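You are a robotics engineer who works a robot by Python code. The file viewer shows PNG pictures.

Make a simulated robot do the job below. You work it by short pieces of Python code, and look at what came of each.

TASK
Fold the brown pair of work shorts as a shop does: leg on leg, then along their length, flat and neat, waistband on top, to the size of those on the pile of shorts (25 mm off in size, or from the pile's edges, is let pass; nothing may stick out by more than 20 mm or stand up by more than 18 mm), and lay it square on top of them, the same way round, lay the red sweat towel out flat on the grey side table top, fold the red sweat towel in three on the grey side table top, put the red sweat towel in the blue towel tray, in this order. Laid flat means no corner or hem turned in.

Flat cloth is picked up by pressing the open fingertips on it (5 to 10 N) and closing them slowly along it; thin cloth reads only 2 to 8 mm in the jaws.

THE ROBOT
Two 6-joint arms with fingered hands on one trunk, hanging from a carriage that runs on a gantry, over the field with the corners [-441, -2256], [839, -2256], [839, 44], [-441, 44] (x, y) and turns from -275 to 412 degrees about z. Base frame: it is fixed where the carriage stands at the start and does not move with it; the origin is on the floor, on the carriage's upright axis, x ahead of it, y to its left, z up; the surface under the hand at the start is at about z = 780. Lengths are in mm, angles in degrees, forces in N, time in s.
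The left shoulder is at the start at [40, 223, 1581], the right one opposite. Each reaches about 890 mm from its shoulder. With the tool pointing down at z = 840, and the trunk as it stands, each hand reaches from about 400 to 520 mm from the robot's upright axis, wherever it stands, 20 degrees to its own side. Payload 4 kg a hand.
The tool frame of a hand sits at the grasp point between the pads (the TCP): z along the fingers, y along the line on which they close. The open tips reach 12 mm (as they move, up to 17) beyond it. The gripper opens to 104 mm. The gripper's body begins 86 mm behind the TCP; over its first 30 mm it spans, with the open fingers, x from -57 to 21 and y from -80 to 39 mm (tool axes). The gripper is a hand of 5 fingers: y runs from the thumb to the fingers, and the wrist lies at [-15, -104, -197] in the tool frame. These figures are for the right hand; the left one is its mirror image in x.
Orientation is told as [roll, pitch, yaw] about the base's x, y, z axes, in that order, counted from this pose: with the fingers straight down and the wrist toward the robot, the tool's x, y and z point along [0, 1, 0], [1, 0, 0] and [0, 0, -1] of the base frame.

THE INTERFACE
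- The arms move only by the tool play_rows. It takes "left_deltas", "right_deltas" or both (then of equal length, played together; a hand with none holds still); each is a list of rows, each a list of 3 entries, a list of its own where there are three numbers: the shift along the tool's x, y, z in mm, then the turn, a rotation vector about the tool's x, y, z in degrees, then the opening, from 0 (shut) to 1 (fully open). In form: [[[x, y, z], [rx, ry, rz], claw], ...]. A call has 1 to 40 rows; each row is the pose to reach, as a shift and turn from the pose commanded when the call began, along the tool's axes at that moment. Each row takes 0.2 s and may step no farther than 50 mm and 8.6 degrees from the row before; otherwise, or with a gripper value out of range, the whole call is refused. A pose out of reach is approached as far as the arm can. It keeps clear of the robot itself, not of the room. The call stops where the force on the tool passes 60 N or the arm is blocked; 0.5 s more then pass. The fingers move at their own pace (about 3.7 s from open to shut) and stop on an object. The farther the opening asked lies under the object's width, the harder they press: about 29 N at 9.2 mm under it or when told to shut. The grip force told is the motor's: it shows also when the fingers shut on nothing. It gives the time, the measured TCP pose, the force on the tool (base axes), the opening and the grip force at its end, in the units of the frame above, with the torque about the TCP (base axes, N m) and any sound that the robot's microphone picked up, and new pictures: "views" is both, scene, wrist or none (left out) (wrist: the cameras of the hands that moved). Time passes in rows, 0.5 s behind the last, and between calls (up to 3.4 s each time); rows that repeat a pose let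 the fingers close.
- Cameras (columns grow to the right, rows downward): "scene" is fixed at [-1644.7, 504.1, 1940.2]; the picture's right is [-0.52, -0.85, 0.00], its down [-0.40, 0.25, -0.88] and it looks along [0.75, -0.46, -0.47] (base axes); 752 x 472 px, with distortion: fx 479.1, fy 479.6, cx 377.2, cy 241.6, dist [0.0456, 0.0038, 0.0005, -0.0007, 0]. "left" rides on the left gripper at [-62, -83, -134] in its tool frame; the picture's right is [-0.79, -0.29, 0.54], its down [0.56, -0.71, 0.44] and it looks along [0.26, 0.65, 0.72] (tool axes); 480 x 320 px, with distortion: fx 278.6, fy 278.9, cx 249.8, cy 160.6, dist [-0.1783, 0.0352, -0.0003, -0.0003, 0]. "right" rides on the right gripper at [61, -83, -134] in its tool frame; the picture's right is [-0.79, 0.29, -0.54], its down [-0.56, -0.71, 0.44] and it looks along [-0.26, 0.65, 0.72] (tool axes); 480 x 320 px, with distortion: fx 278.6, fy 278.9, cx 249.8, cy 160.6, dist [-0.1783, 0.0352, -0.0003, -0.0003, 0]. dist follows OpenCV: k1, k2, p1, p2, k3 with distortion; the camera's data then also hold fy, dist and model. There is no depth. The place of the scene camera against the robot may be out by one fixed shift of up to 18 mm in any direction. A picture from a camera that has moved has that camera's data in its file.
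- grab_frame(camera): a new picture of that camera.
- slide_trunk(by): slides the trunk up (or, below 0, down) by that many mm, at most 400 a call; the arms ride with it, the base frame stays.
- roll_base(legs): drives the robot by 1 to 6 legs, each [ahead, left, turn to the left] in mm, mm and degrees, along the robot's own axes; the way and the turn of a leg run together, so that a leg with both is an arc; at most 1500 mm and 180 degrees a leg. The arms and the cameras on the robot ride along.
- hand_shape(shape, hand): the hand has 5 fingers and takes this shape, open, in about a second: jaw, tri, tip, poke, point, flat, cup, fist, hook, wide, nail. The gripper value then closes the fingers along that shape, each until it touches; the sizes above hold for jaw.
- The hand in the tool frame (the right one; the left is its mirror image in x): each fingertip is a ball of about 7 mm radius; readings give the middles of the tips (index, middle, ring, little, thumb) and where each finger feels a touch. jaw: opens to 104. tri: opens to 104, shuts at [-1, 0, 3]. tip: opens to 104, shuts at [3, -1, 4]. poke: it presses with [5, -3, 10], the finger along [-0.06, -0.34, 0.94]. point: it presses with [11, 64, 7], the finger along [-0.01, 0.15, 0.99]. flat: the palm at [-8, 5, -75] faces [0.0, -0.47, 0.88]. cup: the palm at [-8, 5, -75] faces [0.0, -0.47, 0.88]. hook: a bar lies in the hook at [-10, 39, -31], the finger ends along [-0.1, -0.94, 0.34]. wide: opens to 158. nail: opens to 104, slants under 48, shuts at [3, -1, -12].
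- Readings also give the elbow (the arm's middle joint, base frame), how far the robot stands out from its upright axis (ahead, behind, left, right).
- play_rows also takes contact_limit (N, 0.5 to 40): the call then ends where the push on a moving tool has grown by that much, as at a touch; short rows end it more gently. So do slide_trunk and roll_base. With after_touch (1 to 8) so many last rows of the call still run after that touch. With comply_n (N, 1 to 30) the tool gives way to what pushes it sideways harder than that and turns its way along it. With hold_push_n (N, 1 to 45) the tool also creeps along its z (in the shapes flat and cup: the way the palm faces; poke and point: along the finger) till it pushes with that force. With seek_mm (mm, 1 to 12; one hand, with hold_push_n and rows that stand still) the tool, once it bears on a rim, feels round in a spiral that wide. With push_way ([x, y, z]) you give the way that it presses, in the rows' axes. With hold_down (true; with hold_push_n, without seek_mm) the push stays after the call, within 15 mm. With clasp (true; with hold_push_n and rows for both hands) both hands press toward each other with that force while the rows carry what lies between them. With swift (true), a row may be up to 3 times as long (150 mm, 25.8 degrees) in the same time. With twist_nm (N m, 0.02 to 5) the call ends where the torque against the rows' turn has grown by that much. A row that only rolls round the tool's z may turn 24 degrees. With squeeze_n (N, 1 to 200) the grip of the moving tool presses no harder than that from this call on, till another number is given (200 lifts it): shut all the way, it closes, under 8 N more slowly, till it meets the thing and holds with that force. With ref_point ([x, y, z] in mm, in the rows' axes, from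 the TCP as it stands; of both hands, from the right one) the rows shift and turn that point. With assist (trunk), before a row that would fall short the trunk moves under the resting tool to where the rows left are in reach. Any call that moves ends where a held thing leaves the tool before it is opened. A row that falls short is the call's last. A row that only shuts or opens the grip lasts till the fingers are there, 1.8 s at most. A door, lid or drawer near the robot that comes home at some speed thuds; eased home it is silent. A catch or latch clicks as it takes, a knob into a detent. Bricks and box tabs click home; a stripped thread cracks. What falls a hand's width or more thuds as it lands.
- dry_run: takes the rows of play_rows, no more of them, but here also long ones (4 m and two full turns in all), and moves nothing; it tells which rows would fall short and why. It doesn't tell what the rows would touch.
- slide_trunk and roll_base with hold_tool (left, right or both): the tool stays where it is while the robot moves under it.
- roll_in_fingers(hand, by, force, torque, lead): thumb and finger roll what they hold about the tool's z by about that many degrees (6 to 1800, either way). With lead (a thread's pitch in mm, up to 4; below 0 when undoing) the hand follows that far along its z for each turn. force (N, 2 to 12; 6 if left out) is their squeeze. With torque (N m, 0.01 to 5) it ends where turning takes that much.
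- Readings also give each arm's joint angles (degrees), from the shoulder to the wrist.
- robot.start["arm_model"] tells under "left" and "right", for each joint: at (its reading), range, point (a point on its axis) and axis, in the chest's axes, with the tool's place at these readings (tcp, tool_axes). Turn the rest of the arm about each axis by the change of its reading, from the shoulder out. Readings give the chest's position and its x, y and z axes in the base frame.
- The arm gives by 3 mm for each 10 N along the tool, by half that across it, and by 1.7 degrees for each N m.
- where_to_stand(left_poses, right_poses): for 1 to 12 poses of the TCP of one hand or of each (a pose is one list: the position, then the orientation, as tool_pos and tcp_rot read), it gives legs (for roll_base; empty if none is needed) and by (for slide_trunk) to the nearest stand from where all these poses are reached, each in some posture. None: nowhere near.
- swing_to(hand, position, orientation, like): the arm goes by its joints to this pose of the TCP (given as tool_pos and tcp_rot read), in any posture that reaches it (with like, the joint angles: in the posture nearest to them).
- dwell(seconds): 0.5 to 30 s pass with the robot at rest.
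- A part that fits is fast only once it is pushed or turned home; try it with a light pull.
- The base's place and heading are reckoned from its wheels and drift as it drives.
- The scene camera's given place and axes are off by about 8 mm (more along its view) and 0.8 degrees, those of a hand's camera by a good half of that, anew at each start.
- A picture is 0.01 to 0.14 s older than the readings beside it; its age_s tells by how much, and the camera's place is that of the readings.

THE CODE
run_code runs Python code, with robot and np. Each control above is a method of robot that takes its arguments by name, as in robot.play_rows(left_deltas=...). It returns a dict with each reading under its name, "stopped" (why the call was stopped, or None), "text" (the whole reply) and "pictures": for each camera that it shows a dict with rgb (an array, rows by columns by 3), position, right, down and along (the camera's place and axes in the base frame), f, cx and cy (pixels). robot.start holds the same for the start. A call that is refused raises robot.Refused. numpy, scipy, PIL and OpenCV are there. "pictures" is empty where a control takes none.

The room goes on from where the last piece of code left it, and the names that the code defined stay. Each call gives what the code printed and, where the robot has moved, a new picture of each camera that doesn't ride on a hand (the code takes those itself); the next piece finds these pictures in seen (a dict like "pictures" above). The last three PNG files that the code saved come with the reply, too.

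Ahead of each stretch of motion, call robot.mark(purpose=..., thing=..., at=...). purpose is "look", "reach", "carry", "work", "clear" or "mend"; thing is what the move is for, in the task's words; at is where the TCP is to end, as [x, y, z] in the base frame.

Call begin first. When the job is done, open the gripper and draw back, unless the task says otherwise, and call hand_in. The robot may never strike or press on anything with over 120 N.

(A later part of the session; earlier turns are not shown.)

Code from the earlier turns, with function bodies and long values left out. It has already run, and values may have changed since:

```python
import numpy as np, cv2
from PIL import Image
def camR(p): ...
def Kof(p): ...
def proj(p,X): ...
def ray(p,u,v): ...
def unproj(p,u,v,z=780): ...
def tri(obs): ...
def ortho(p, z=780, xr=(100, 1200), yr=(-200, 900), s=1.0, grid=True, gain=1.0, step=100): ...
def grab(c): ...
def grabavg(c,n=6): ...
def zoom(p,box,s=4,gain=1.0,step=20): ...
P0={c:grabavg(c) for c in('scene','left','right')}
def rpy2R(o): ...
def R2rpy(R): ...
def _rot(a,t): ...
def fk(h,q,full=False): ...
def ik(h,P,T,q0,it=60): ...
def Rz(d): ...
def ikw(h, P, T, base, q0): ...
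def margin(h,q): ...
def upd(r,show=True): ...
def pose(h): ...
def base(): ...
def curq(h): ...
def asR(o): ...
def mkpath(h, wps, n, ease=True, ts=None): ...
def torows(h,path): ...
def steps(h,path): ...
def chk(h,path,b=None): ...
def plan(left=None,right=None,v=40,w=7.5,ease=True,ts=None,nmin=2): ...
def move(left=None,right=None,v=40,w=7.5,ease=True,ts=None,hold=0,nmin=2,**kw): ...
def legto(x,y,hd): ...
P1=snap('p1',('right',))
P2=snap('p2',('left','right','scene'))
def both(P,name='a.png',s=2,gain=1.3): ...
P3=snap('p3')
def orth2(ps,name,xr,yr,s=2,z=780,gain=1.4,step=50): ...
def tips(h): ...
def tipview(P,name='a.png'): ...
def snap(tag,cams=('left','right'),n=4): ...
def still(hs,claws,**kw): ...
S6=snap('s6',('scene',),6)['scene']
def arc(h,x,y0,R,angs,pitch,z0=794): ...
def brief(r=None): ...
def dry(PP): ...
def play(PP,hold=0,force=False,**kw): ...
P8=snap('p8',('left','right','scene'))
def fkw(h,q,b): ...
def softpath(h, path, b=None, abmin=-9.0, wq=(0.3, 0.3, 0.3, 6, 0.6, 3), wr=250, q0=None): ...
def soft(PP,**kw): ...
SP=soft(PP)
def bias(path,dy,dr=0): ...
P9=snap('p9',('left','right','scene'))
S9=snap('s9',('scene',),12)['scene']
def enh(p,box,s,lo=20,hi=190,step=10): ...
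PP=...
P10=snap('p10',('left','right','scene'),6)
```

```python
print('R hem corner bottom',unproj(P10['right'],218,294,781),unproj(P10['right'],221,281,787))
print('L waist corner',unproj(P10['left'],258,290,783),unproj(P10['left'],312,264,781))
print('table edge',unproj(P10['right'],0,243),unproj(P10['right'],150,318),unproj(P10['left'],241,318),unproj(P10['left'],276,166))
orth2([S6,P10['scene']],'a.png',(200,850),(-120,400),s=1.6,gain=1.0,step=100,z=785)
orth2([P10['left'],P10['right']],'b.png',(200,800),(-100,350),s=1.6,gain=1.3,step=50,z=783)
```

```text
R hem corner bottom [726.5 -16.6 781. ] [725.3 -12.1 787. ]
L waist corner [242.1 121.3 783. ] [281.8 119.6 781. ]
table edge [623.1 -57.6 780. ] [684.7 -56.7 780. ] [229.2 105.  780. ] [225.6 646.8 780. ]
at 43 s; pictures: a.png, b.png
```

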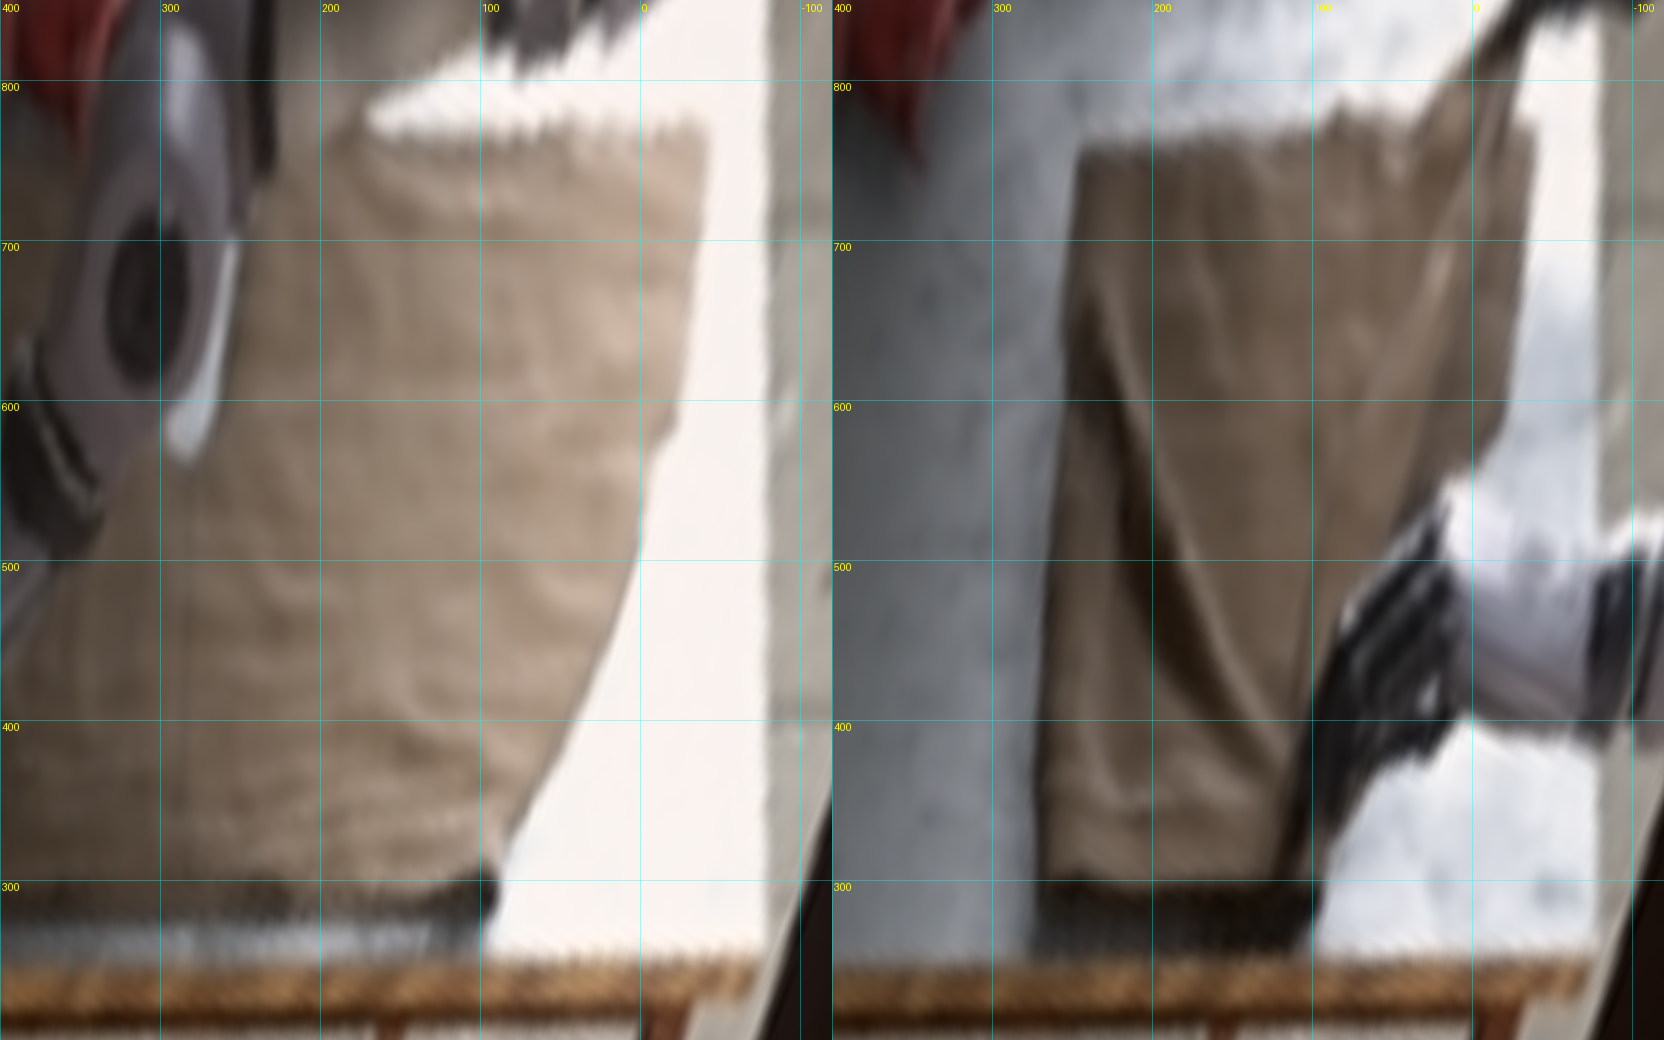

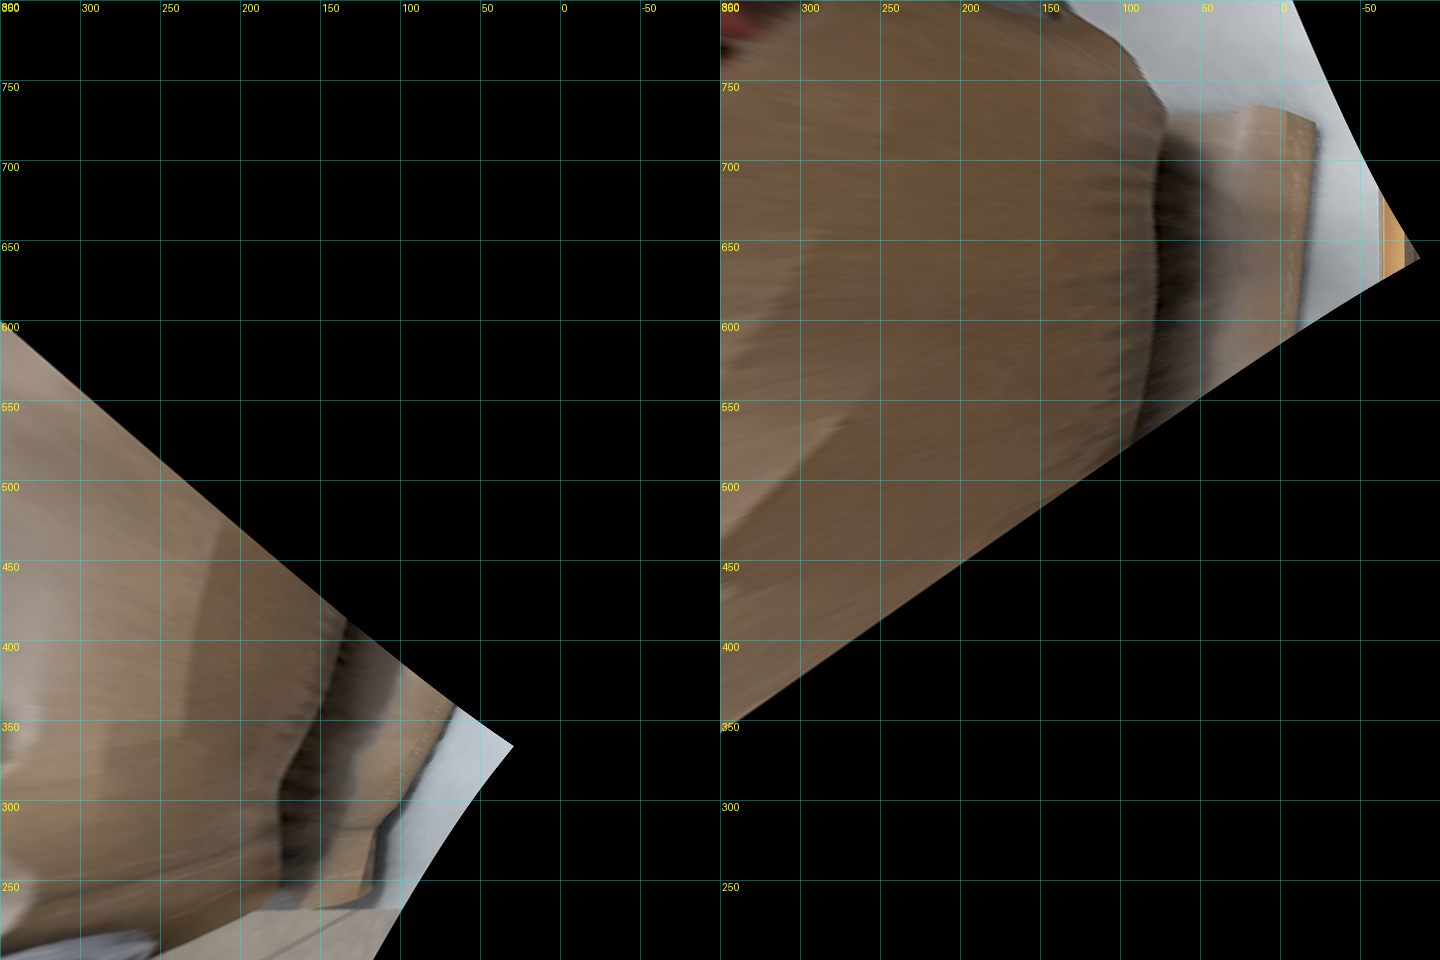

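```python
robot.mark(purpose='work',thing='brown pair of work shorts',at=[719,-6,811])
PP=plan(left=[([263,126,814],[0,-42,87],0)],right=[([719,-6,811],[0,-44,88],0)],v=8,w=6)
r=play(soft(PP))
robot.mark(purpose='clear',thing='brown pair of work shorts',at=[719,-70,870])
r=still(('left','right'),[0.25])
P11=snap('p11',('left','right'),3)
PP=plan(left=[([262,100,820],[0,-42,87],0.3),([262,60,870],[0,-42,87],0.4)],right=[([719,-32,816],[0,-44,88],0.3),([719,-70,870],[0,-44,88],0.4)],v=18,w=6)
r=play(soft(PP))
P12=snap('p12',('left','right','scene'),6); both(P11,'a.png'); both(P12,'b.png')
enh(P12['scene'],(160,200,270,300),10).save('c.png')
```

```text
left end [263. 126. 814.] [ -0.1 -42.1  86.4] [-0.1 -5.3 52.1 -2.1 27.  -3.6] minab -5.4 [6.3 1.6]
right end [719.  -6. 811.] [ -1.  -43.7  86.5] [-18.   -3.8  66.7   3.8  32.2  -7.3] minab -4.1 [7.9 2. ]
t 43.9 stopped None base [463.4, -383.5, 88.3] chest [462.3, -383.5, 1450.3]
  left [262.5, 125.9, 814.2] [-0.3, -42.0, 86.6] F [1.5, 0.4, 0.7] w 1.6 g 29.0 q [-0.2, -5.2, 0.0, 52.2, -2.6, 26.9, -2.9]
  right [719.1, -6.5, 810.6] [-0.8, -43.8, 86.2] F [-1.5, 0.3, -0.4] w 3.6 g 28.8 q [-18.0, -4.0, 0.0, 66.9, 4.6, 32.2, -7.9]
t 45.0 stopped None base [463.4, -383.5, 88.3] chest [462.3, -383.5, 1450.3]
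  left [262.3, 125.9, 814.2] [-0.2, -42.0, 86.6] F [-0.2, 1.4, 0.8] w 26.8 g 0.1 q [-0.2, -5.1, 0.0, 52.2, -2.6, 26.9, -3.0]
  right [719.5, -6.8, 810.9] [-0.9, -43.8, 86.2] F [0.3, -0.5, -0.4] w 25.2 g 0.1 q [-18.1, -3.9, 0.0, 67.0, 4.6, 32.1, -7.9]
left end [262.  60. 870.] [  0.2 -42.1  88.1] [-17.4  -8.   80.8  -3.5  15.6  -4.7] minab -8.0 [17.1  0.4]
right end [719. -70. 870.] [ -0.6 -43.9  86.5] [-33.5  -4.4  88.2   1.   26.3  -5. ] minab -4.4 [17.6  0.2]
t 47.0 stopped None base [463.4, -383.5, 88.3] chest [462.3, -383.5, 1450.3]
  left [261.8, 59.9, 869.9] [-0.3, -41.7, 88.1] F [-0.5, 0.8, 0.4] w 40.4 g 0.1 q [-17.4, -7.6, 0.0, 80.6, -5.8, 15.5, -1.9]
  right [719.6, -69.5, 870.4] [-0.9, -43.7, 86.7] F [0.3, -0.7, -0.6] w 40.0 g 0.0 q [-33.6, -4.6, 0.0, 88.7, 1.5, 25.7, -5.8]
at 47 s; pictures: scene, a.png, b.png, c.png
```

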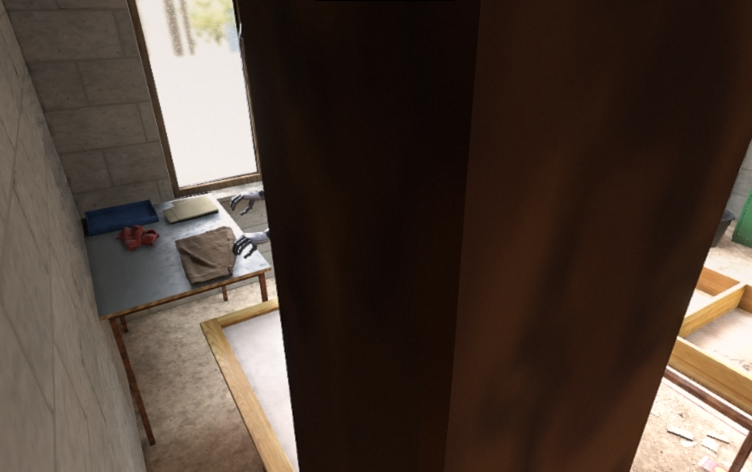

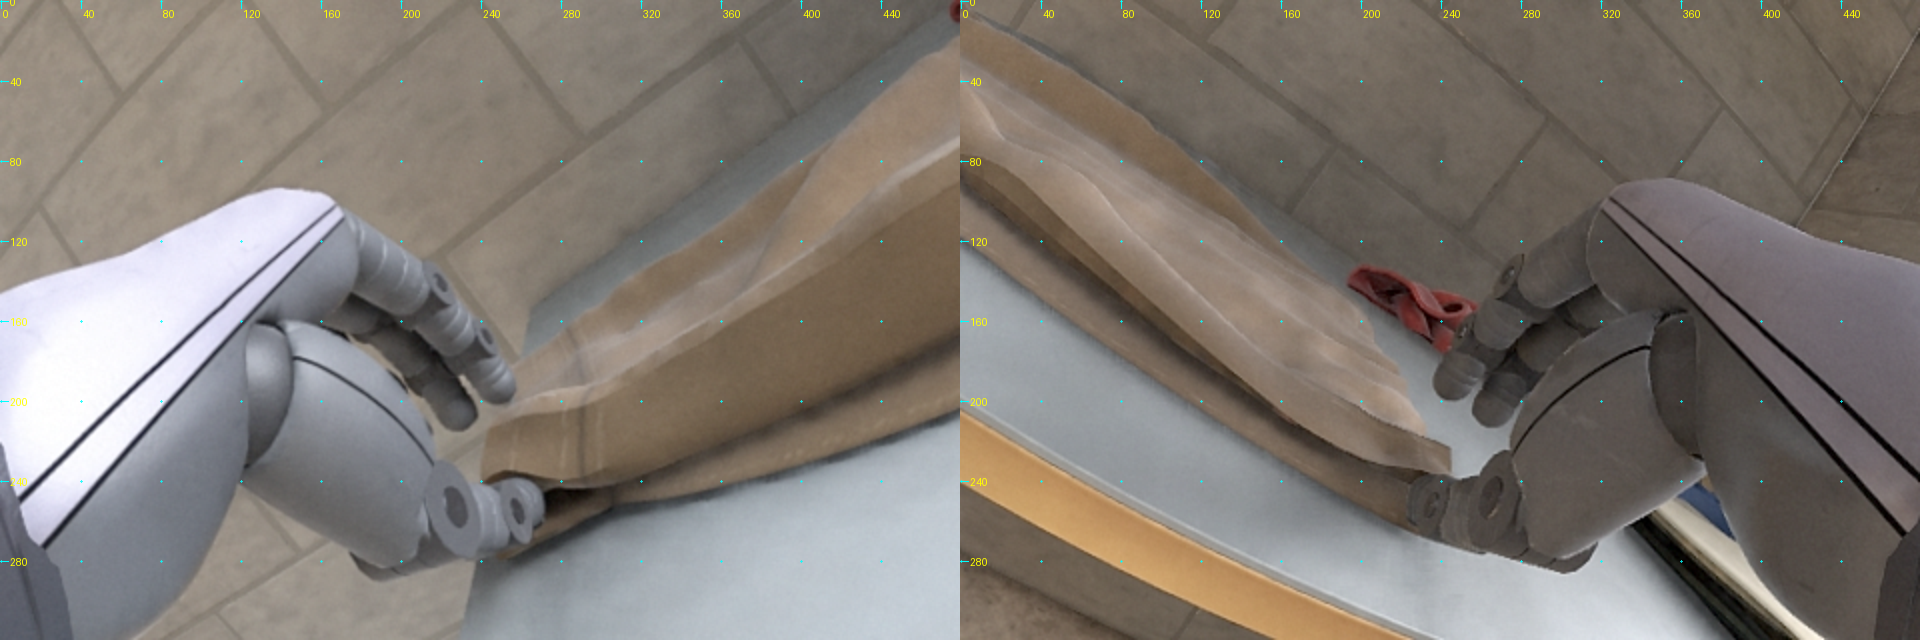

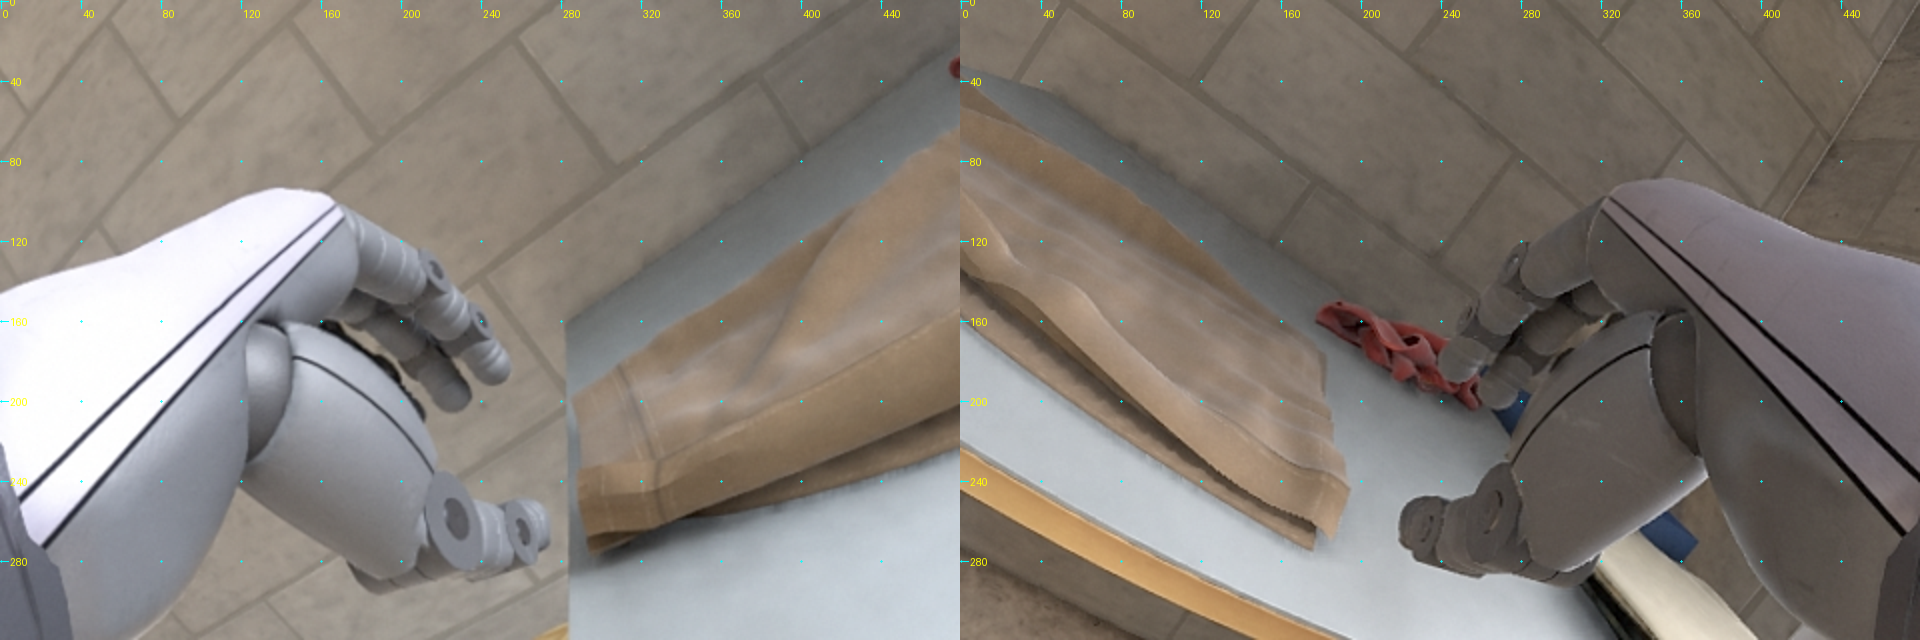

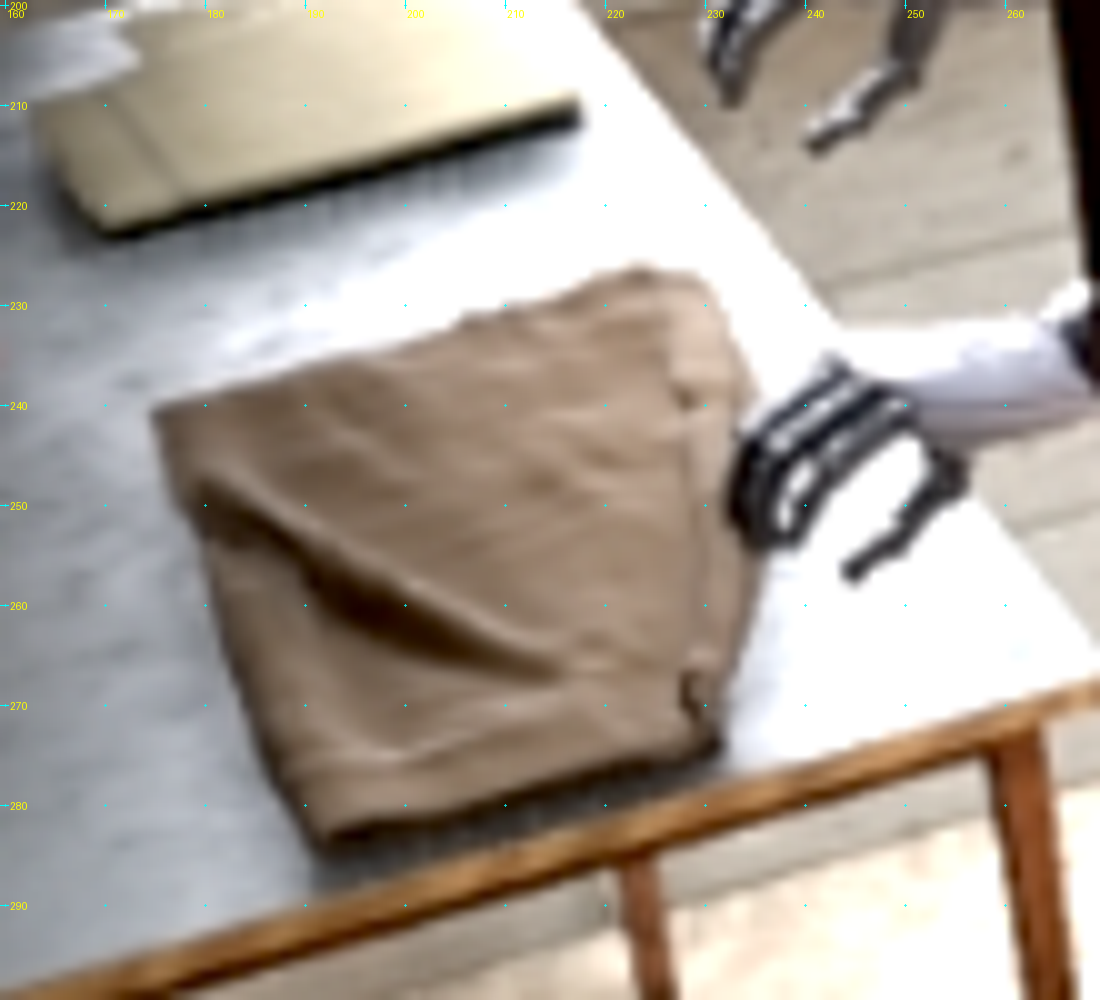

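```python
zoom(P12['left'],(270,90,480,290),5,1.3).save('a.png')
zoom(P12['right'],(0,30,220,290),4.5,1.3).save('b.png')
Sx=dict(P0['scene']); 
print('frame corner',tri([(P0['scene'],200.5,322),(P2['left'],389.5,295)]))
print([unproj(P0['scene'],u,v,z) for u,v in[(200.5,322),(278,300),(263,470)] for z in(400,)])
zoom(P0['scene'],(90,250,300,360),6,1.3).save('c.png')
```

```text
frame corner (array([192.9, 284.5, 649.4]), [array([-2. ,  0.3]), array([1.9, 5. ])])
[array([545.1, 232.5, 400. ]), array([ 521., -178.,  400.]), array([-448.6,  250.5,  400. ])]
at 47 s; pictures: a.png, b.png, c.png
```

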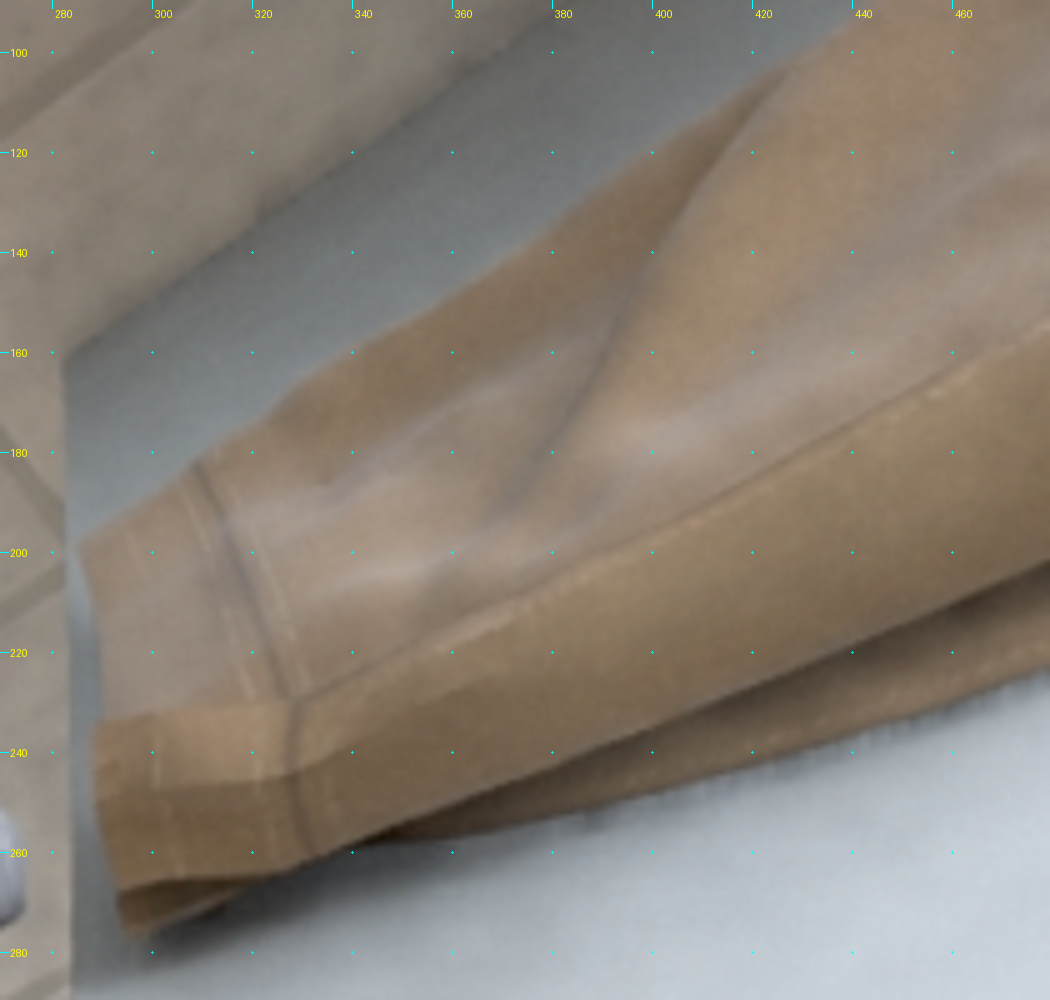

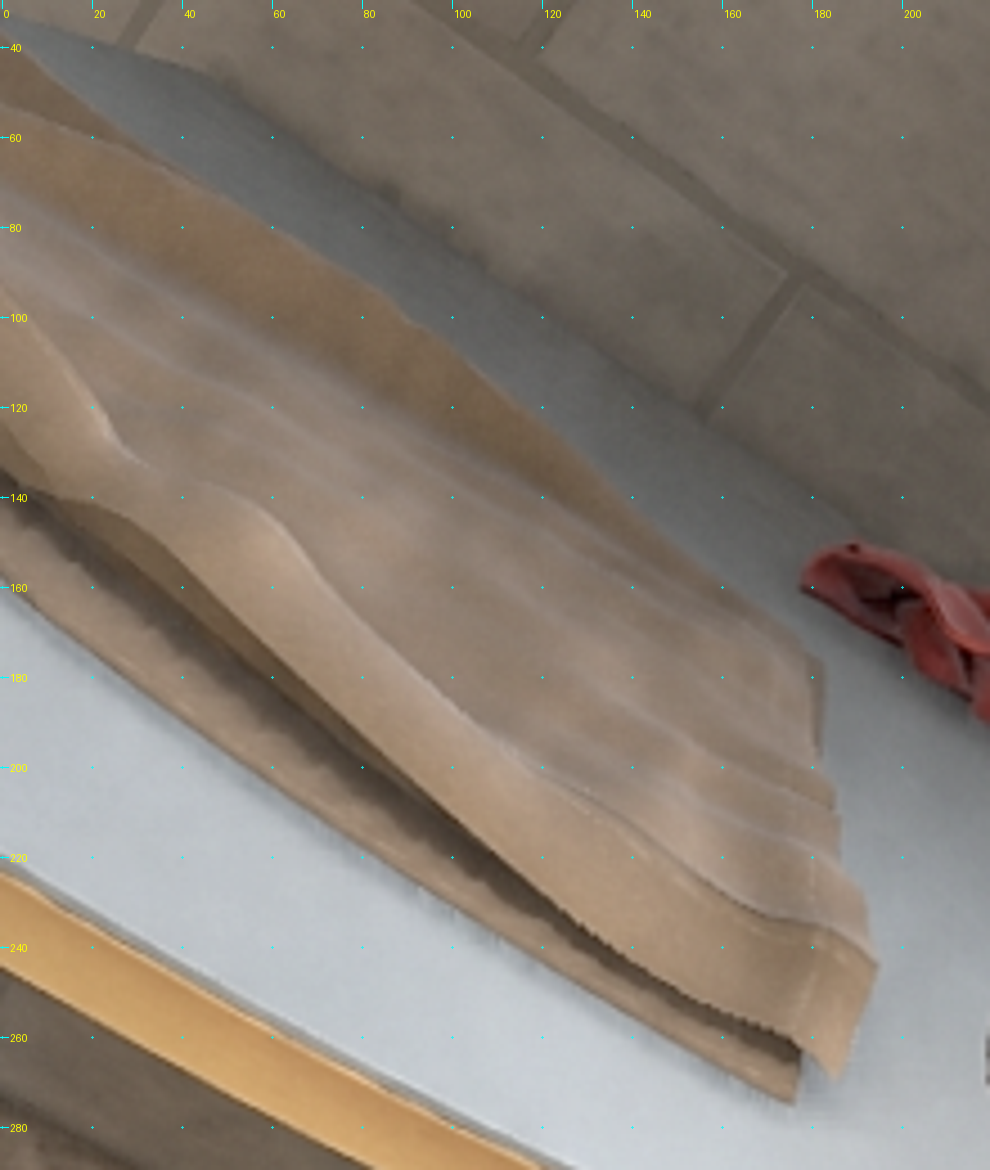

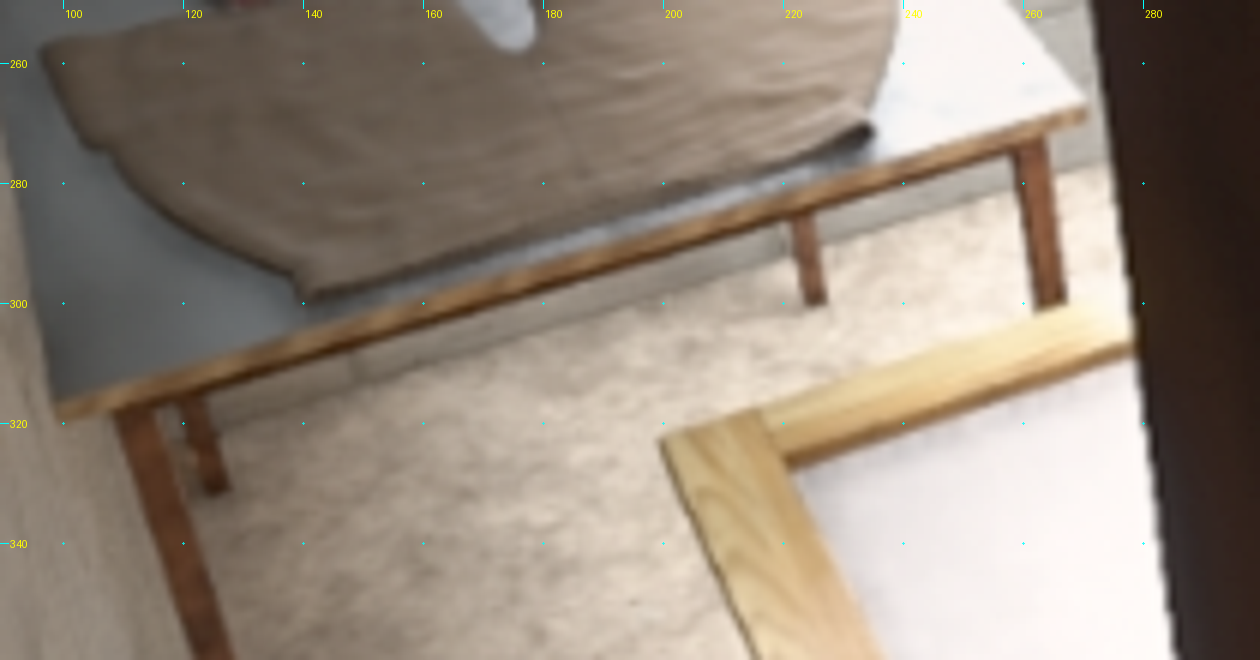

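```python
robot.mark(purpose='clear',thing='brown pair of work shorts',at=[720,-70,970])
r=upd(robot.slide_trunk(by=100))
P13=snap('p13',('left','right'),6); both(P13,'a.png')
zoom(P13['left'],(270,140,480,320),5,1.3).save('b.png')
zoom(P13['right'],(0,100,220,320),4.5,1.3).save('c.png')
```

```text
t 48.8 stopped None base [463.4, -383.5, 88.3] chest [462.3, -383.6, 1549.9]
  left [262.3, 60.2, 969.7] [-0.2, -41.8, 88.0] F [-0.5, 1.1, 0.9] w 40.4 g 0.0 q [-17.3, -7.7, 0.0, 80.5, -5.8, 15.5, -2.0]
  right [719.2, -69.6, 969.7] [-0.9, -43.8, 86.8] F [0.2, -0.6, -0.5] w 40.0 g 0.0 q [-33.5, -4.7, 0.0, 88.6, 1.4, 25.9, -5.8]
at 49 s; pictures: scene, a.png, b.png, c.png
```

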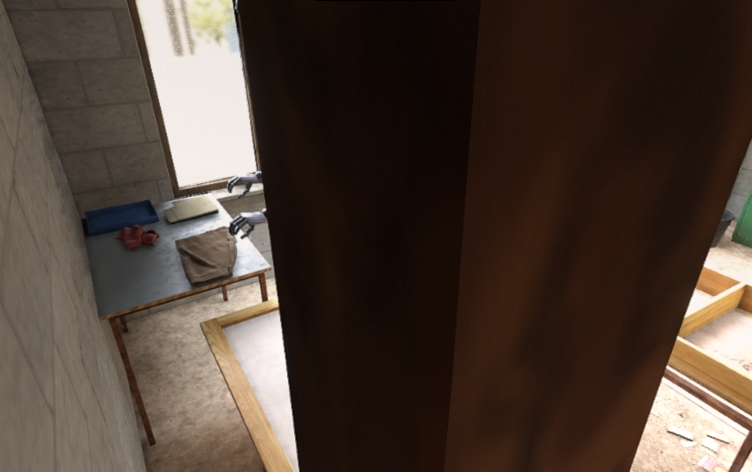

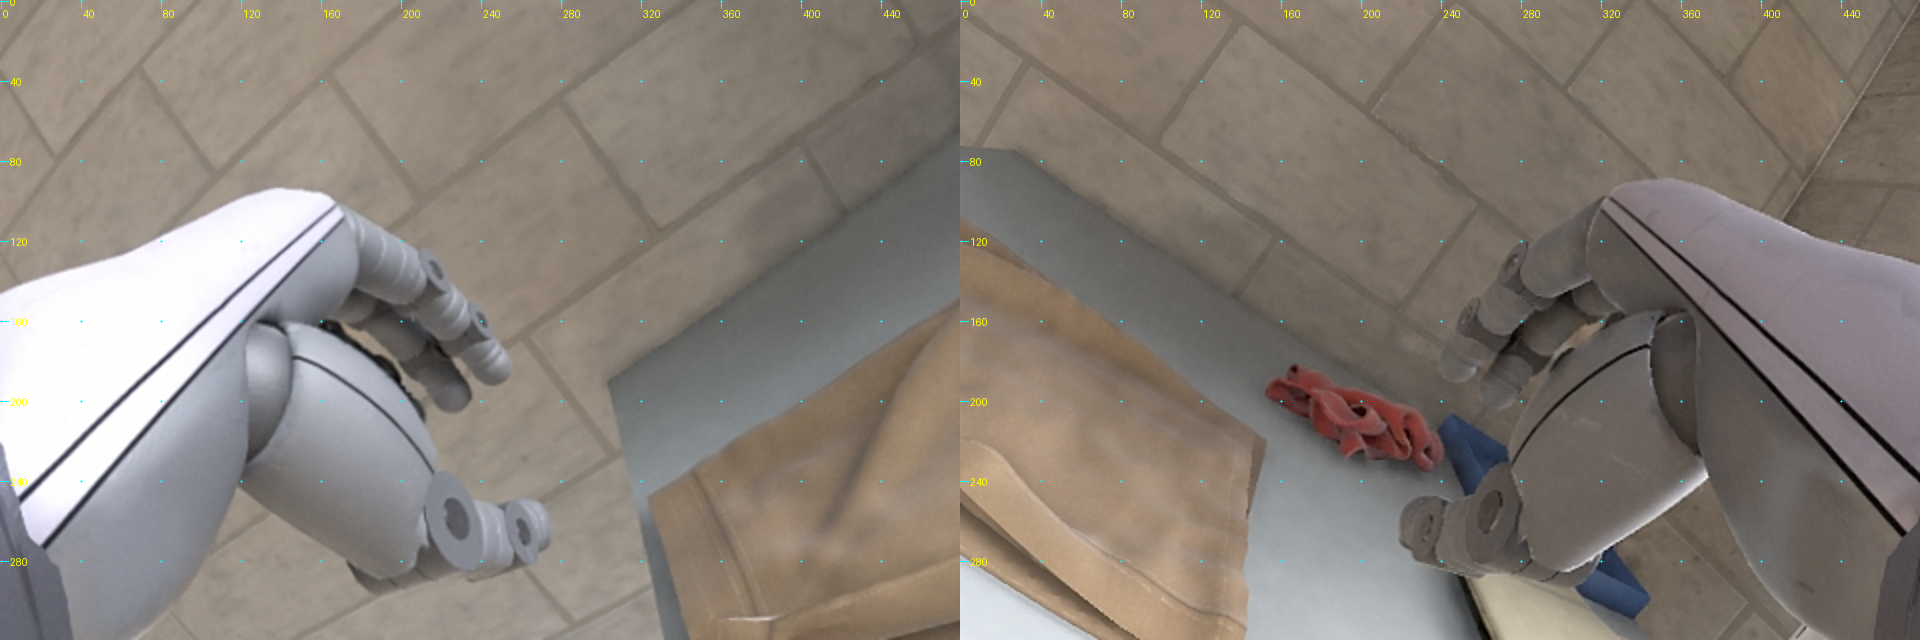

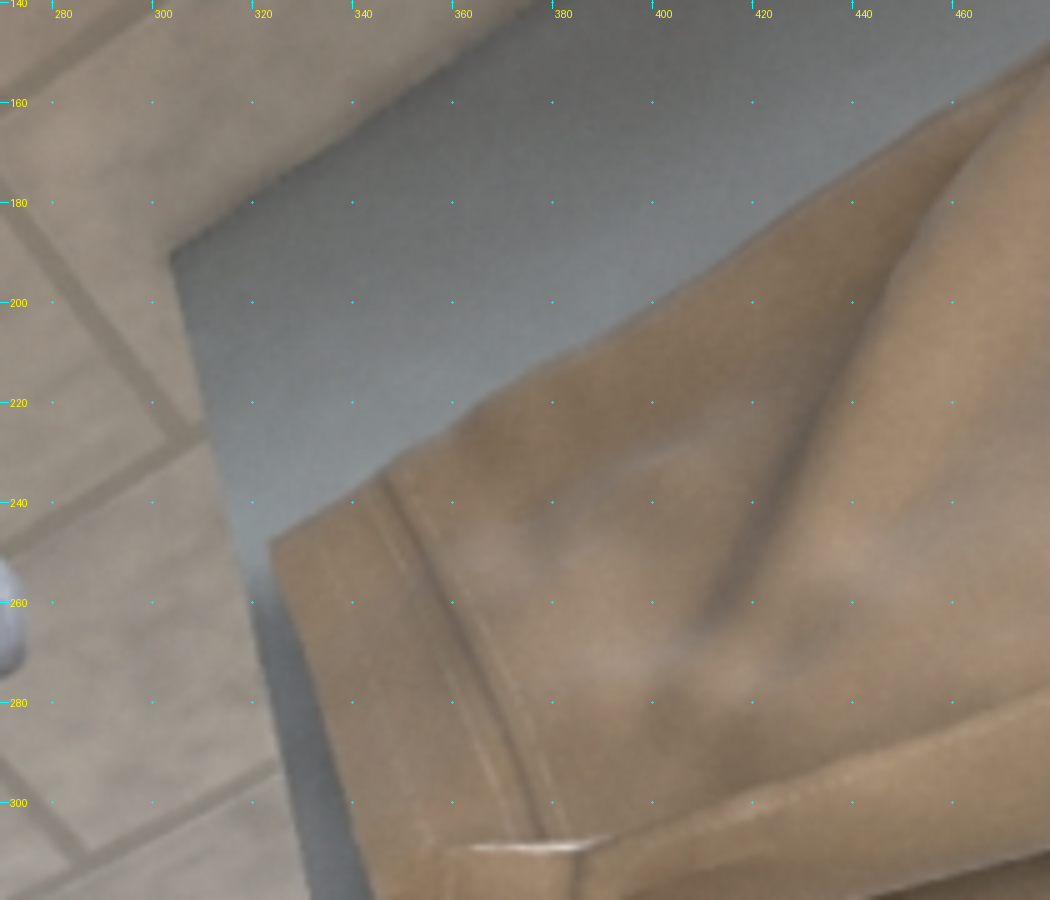

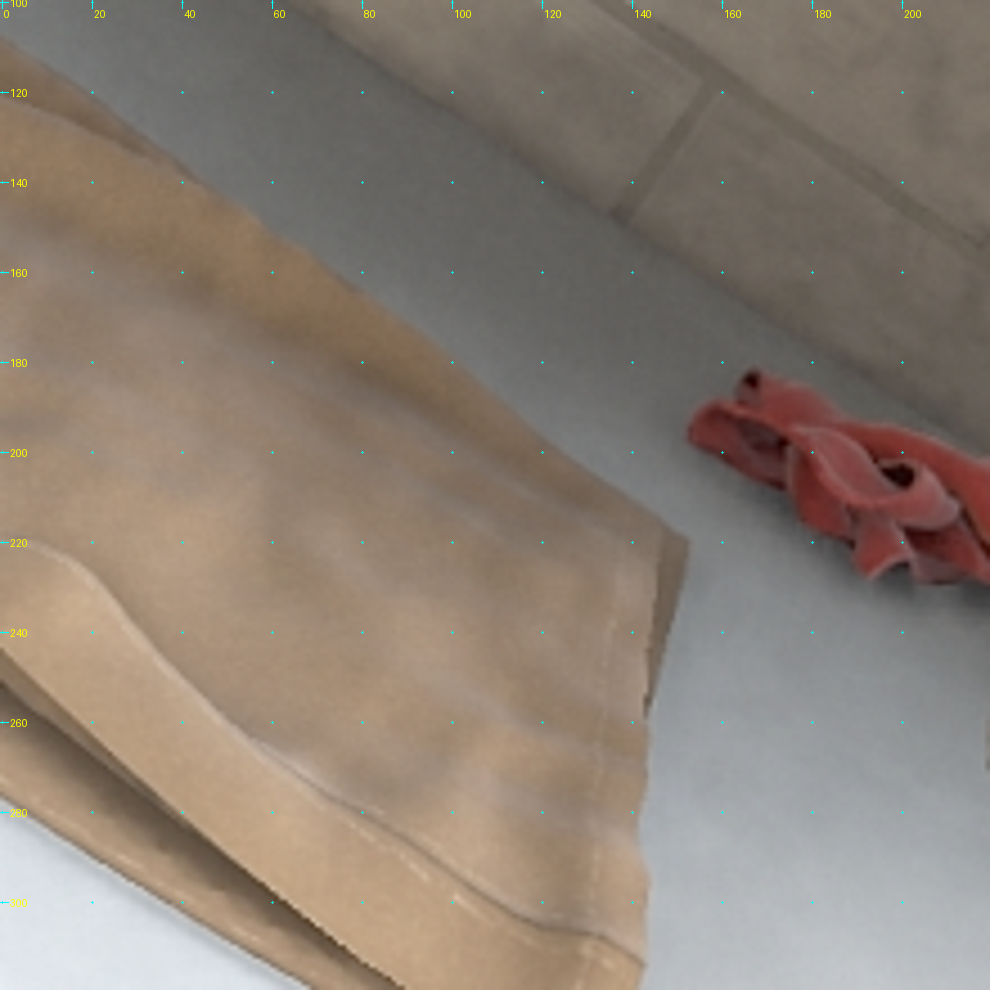

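```python
print('seam at waistband line',tri([(P12['left'],329.5,229.5),(P13['left'],386,309.5)]))
print('centre fold wb corner',tri([(P12['left'],285,198.5),(P13['left'],323.5,248)]))
print('centre fold wb line',tri([(P12['left'],308.5,181),(P13['left'],346,234)]))
print('seam at hem',tri([(P12['right'],194,243.5),(P13['right'],142.5,313.5)]))
print('inner hem',tri([(P12['right'],182.5,177),(P13['right'],152.5,219)]))
print('seam notch',tri([(P12['right'],62,146),(P13['right'],15,223)]))
im=Image.new('RGB',(1500,500))
for i,p in enumerate([P0['left'],P2['left'],P3['left']]): im.paste(zoom(p,(230,195,480,320),2,1.2,20),(500*i,0))
im.paste(zoom(P1['right'],(0,0,480,320),0.78,1.2,0),(0,250))
im.save('a.png')
for z in(620,650,680): print(z,unproj(P2['left'],389.5,295,z),unproj(P0['scene'],200.5,322,z))
orth2([P13['left'],P13['right']],'b.png',(200,800),(-100,350),s=1.6,gain=1.1,step=50,z=792)
```

```text
seam at waistband line (array([293.5, 110. , 811.3]), [array([ 0.3, -0.3]), array([-0.3,  0.2])])
centre fold wb corner (array([243.8, 288.8, 798.6]), [array([ 0.8, -0.6]), array([-0.7,  0.6])])
centre fold wb line (array([285.7, 282.9, 802.8]), [array([ 0.2, -0.2]), array([-0.2,  0.2])])
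seam at hem (array([735.3,  17.6, 797. ]), [array([0.5, 0.3]), array([-0.4, -0.4])])
inner hem (array([732.3, 271. , 777.9]), [array([-0.1, -0.1]), array([0.1, 0.1])])
seam notch (array([581.4,  46.3, 799.1]), [array([-2.6, -1.7]), array([2.6, 1.2])])
620 [191.5 295.4 620. ] [232.3 271.3 620. ]
650 [194.3 292.7 650. ] [189.7 276.6 650. ]
680 [197.1 289.9 680. ] [147.  281.9 680. ]
at 49 s; pictures: a.png, b.png
```

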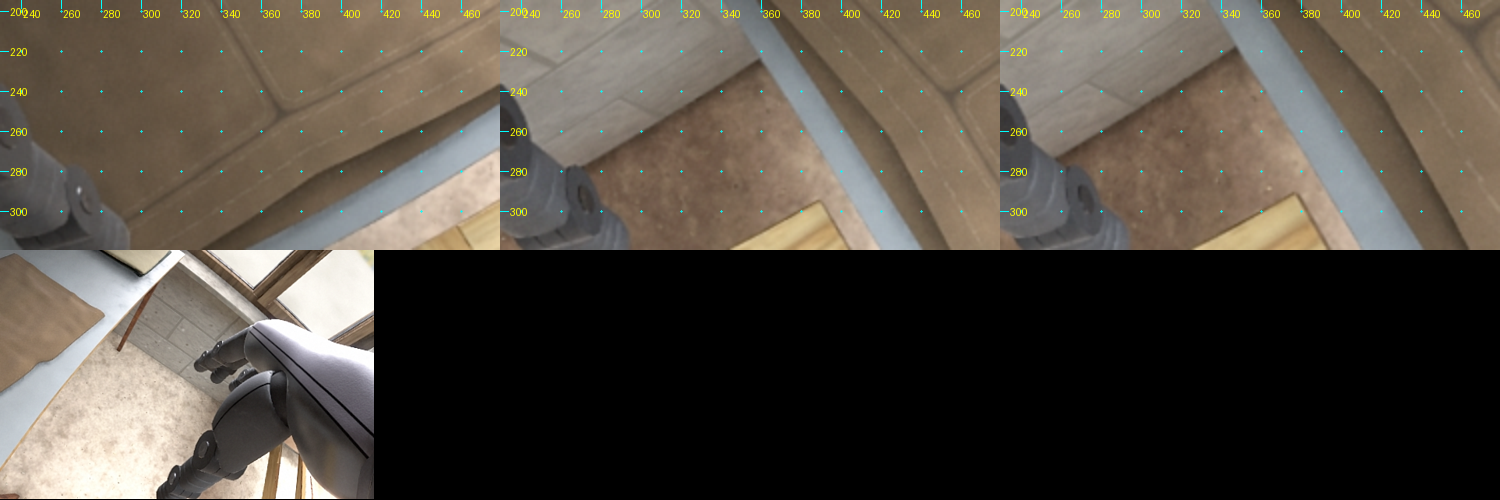

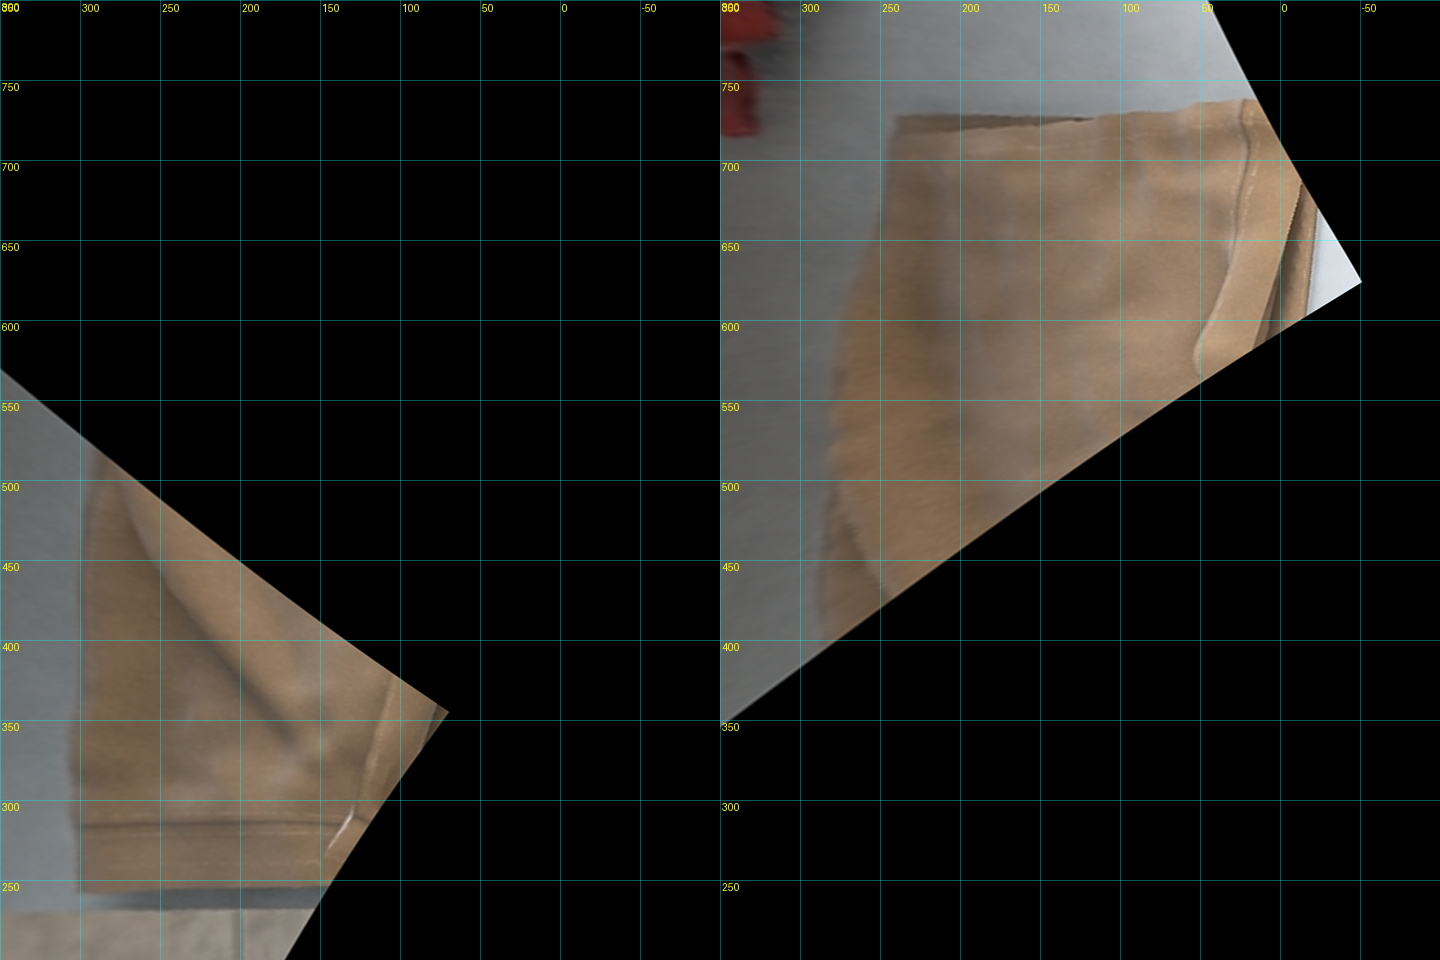

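```python
b=base(); print(b)
for h,P,yaws in[('left',[390,128,797],(88,75,60)),('left',[395,85,797],(88,75,60)),('right',[640,60,797],(88,100,115)),('right',[642,20,797],(88,100,115))]:
  for pt in(-15,-25,-32):
    for yaw in yaws:
        q,e=ikw(h,P,rpy2R([0,pt,yaw]),b,curq(h)); print(h,P,pt,yaw,q,round(e,1))
```

```text
(462.3, -383.6, 88.3, 1549.9)
left [390, 128, 797] -15 88 [ 22.7 -13.2  22.9  57.5  12.  -63.6] 17.7
left [390, 128, 797] -15 75 [ 19.5 -12.5  20.5   3.9  10.6 -18.9] 20.9
left [390, 128, 797] -15 60 [ 26.8  -9.1   2.  -25.3  21.2   1.2] 38.5
left [390, 128, 797] -25 88 [ 16.3 -14.5  22.9  19.8  25.1 -29.1] 34.7
left [390, 128, 797] -25 75 [ 15.9 -11.6  20.5  -3.4  23.5 -12.4] 36.1
left [390, 128, 797] -25 60 [ 24.1  -7.8   2.  -24.7  33.6   0.6] 48.6
left [390, 128, 797] -32 88 [ 15.  -14.1  20.5  13.7  34.8 -24. ] 50.4
left [390, 128, 797] -32 75 [ 13.9 -11.   20.5  -5.8  32.  -10.5] 50.0
left [390, 128, 797] -32 60 [ 22.4  -7.    2.  -24.   41.9   0. ] 60.0
left [395, 85, 797] -15 88 [ 13.3 -13.7  34.1  62.8  11.7 -71.2] 0.2
left [395, 85, 797] -15 75 [ 20.1 -13.5  12.3   3.9  18.2 -19. ] 0.6
left [395, 85, 797] -15 60 [ 22.6  -9.6   3.2 -30.1  24.5   5. ] 14.7
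left [395, 85, 797] -25 88 [ 12.6 -15.6  23.3  19.7  28.5 -29.8] 18.4
left [395, 85, 797] -25 75 [ 12.4 -12.6  20.5  -4.6  27.  -12.3] 18.4
left [395, 85, 797] -25 60 [ 20.8  -8.5   2.  -26.1  37.    0.8] 28.5
left [395, 85, 797] -32 88 [ 11.5 -15.1  20.5  12.9  38.3 -24.1] 36.0
left [395, 85, 797] -32 75 [ 10.4 -11.9  20.5  -6.8  35.5 -10.7] 34.0
left [395, 85, 797] -32 60 [ 19.2  -7.7   2.  -24.9  45.2  -0.4] 42.1
right [640, 60, 797] -15 88 [   4.8   -0.2   47.6  132.     0.6 -132. ] 0.1
right [640, 60, 797] -15 100 [  8.8  -6.7  28.8 -18.   13.9   5.7] 0.0
right [640, 60, 797] -15 115 [ 14.9  -1.8  13.8 -46.   27.3  24.3] 0.0
right [640, 60, 797] -25 88 [ 14.   -9.2  16.   11.9  32.9 -16.8] 1.3
right [640, 60, 797] -25 100 [ 14.   -6.   12.7 -10.3  34.5  -1.6] 49.2
right [640, 60, 797] -25 115 [ 18.7  -1.7   2.  -31.6  42.6   9.5] 17.8
right [640, 60, 797] -32 88 [ 18.5  -8.8   2.    8.   48.8 -12.4] 18.5
right [640, 60, 797] -32 100 [17.5 -5.5  2.  -8.5 48.4 -3.5] 22.5
right [640, 60, 797] -32 115 [ 17.3  -1.2   2.  -28.6  50.4   7. ] 32.4
right [642, 20, 797] -15 88 [ -2.2  -8.4  54.   43.    3.3 -49.6] 15.3
right [642, 20, 797] -15 100 [  0.3  -6.5  38.8 -23.7  12.7  10.9] 0.0
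right [642, 20, 797] -15 115 [  3.9  -1.   29.2 -53.9  25.1  33.2] 0.1
right [642, 20, 797] -25 88 [  1.8  -9.4  34.6  11.2  26.4 -18.1] 0.1
right [642, 20, 797] -25 100 [  4.   -5.9  26.4 -13.8  31.1   1.3] 0.0
right [642, 20, 797] -25 115 [ 12.5  -1.2   7.9 -33.7  43.6  11.5] 0.1
right [642, 20, 797] -32 88 [ 15.1  -8.8   2.    7.   52.3 -11.5] 7.0
right [642, 20, 797] -32 100 [14.1 -5.4  2.  -9.3 52.  -3.2] 10.5
right [642, 20, 797] -32 115 [ 14.   -0.9   2.  -28.9  53.9   6.5] 19.9
at 49 s; pictures: none, as the robot has not moved
```

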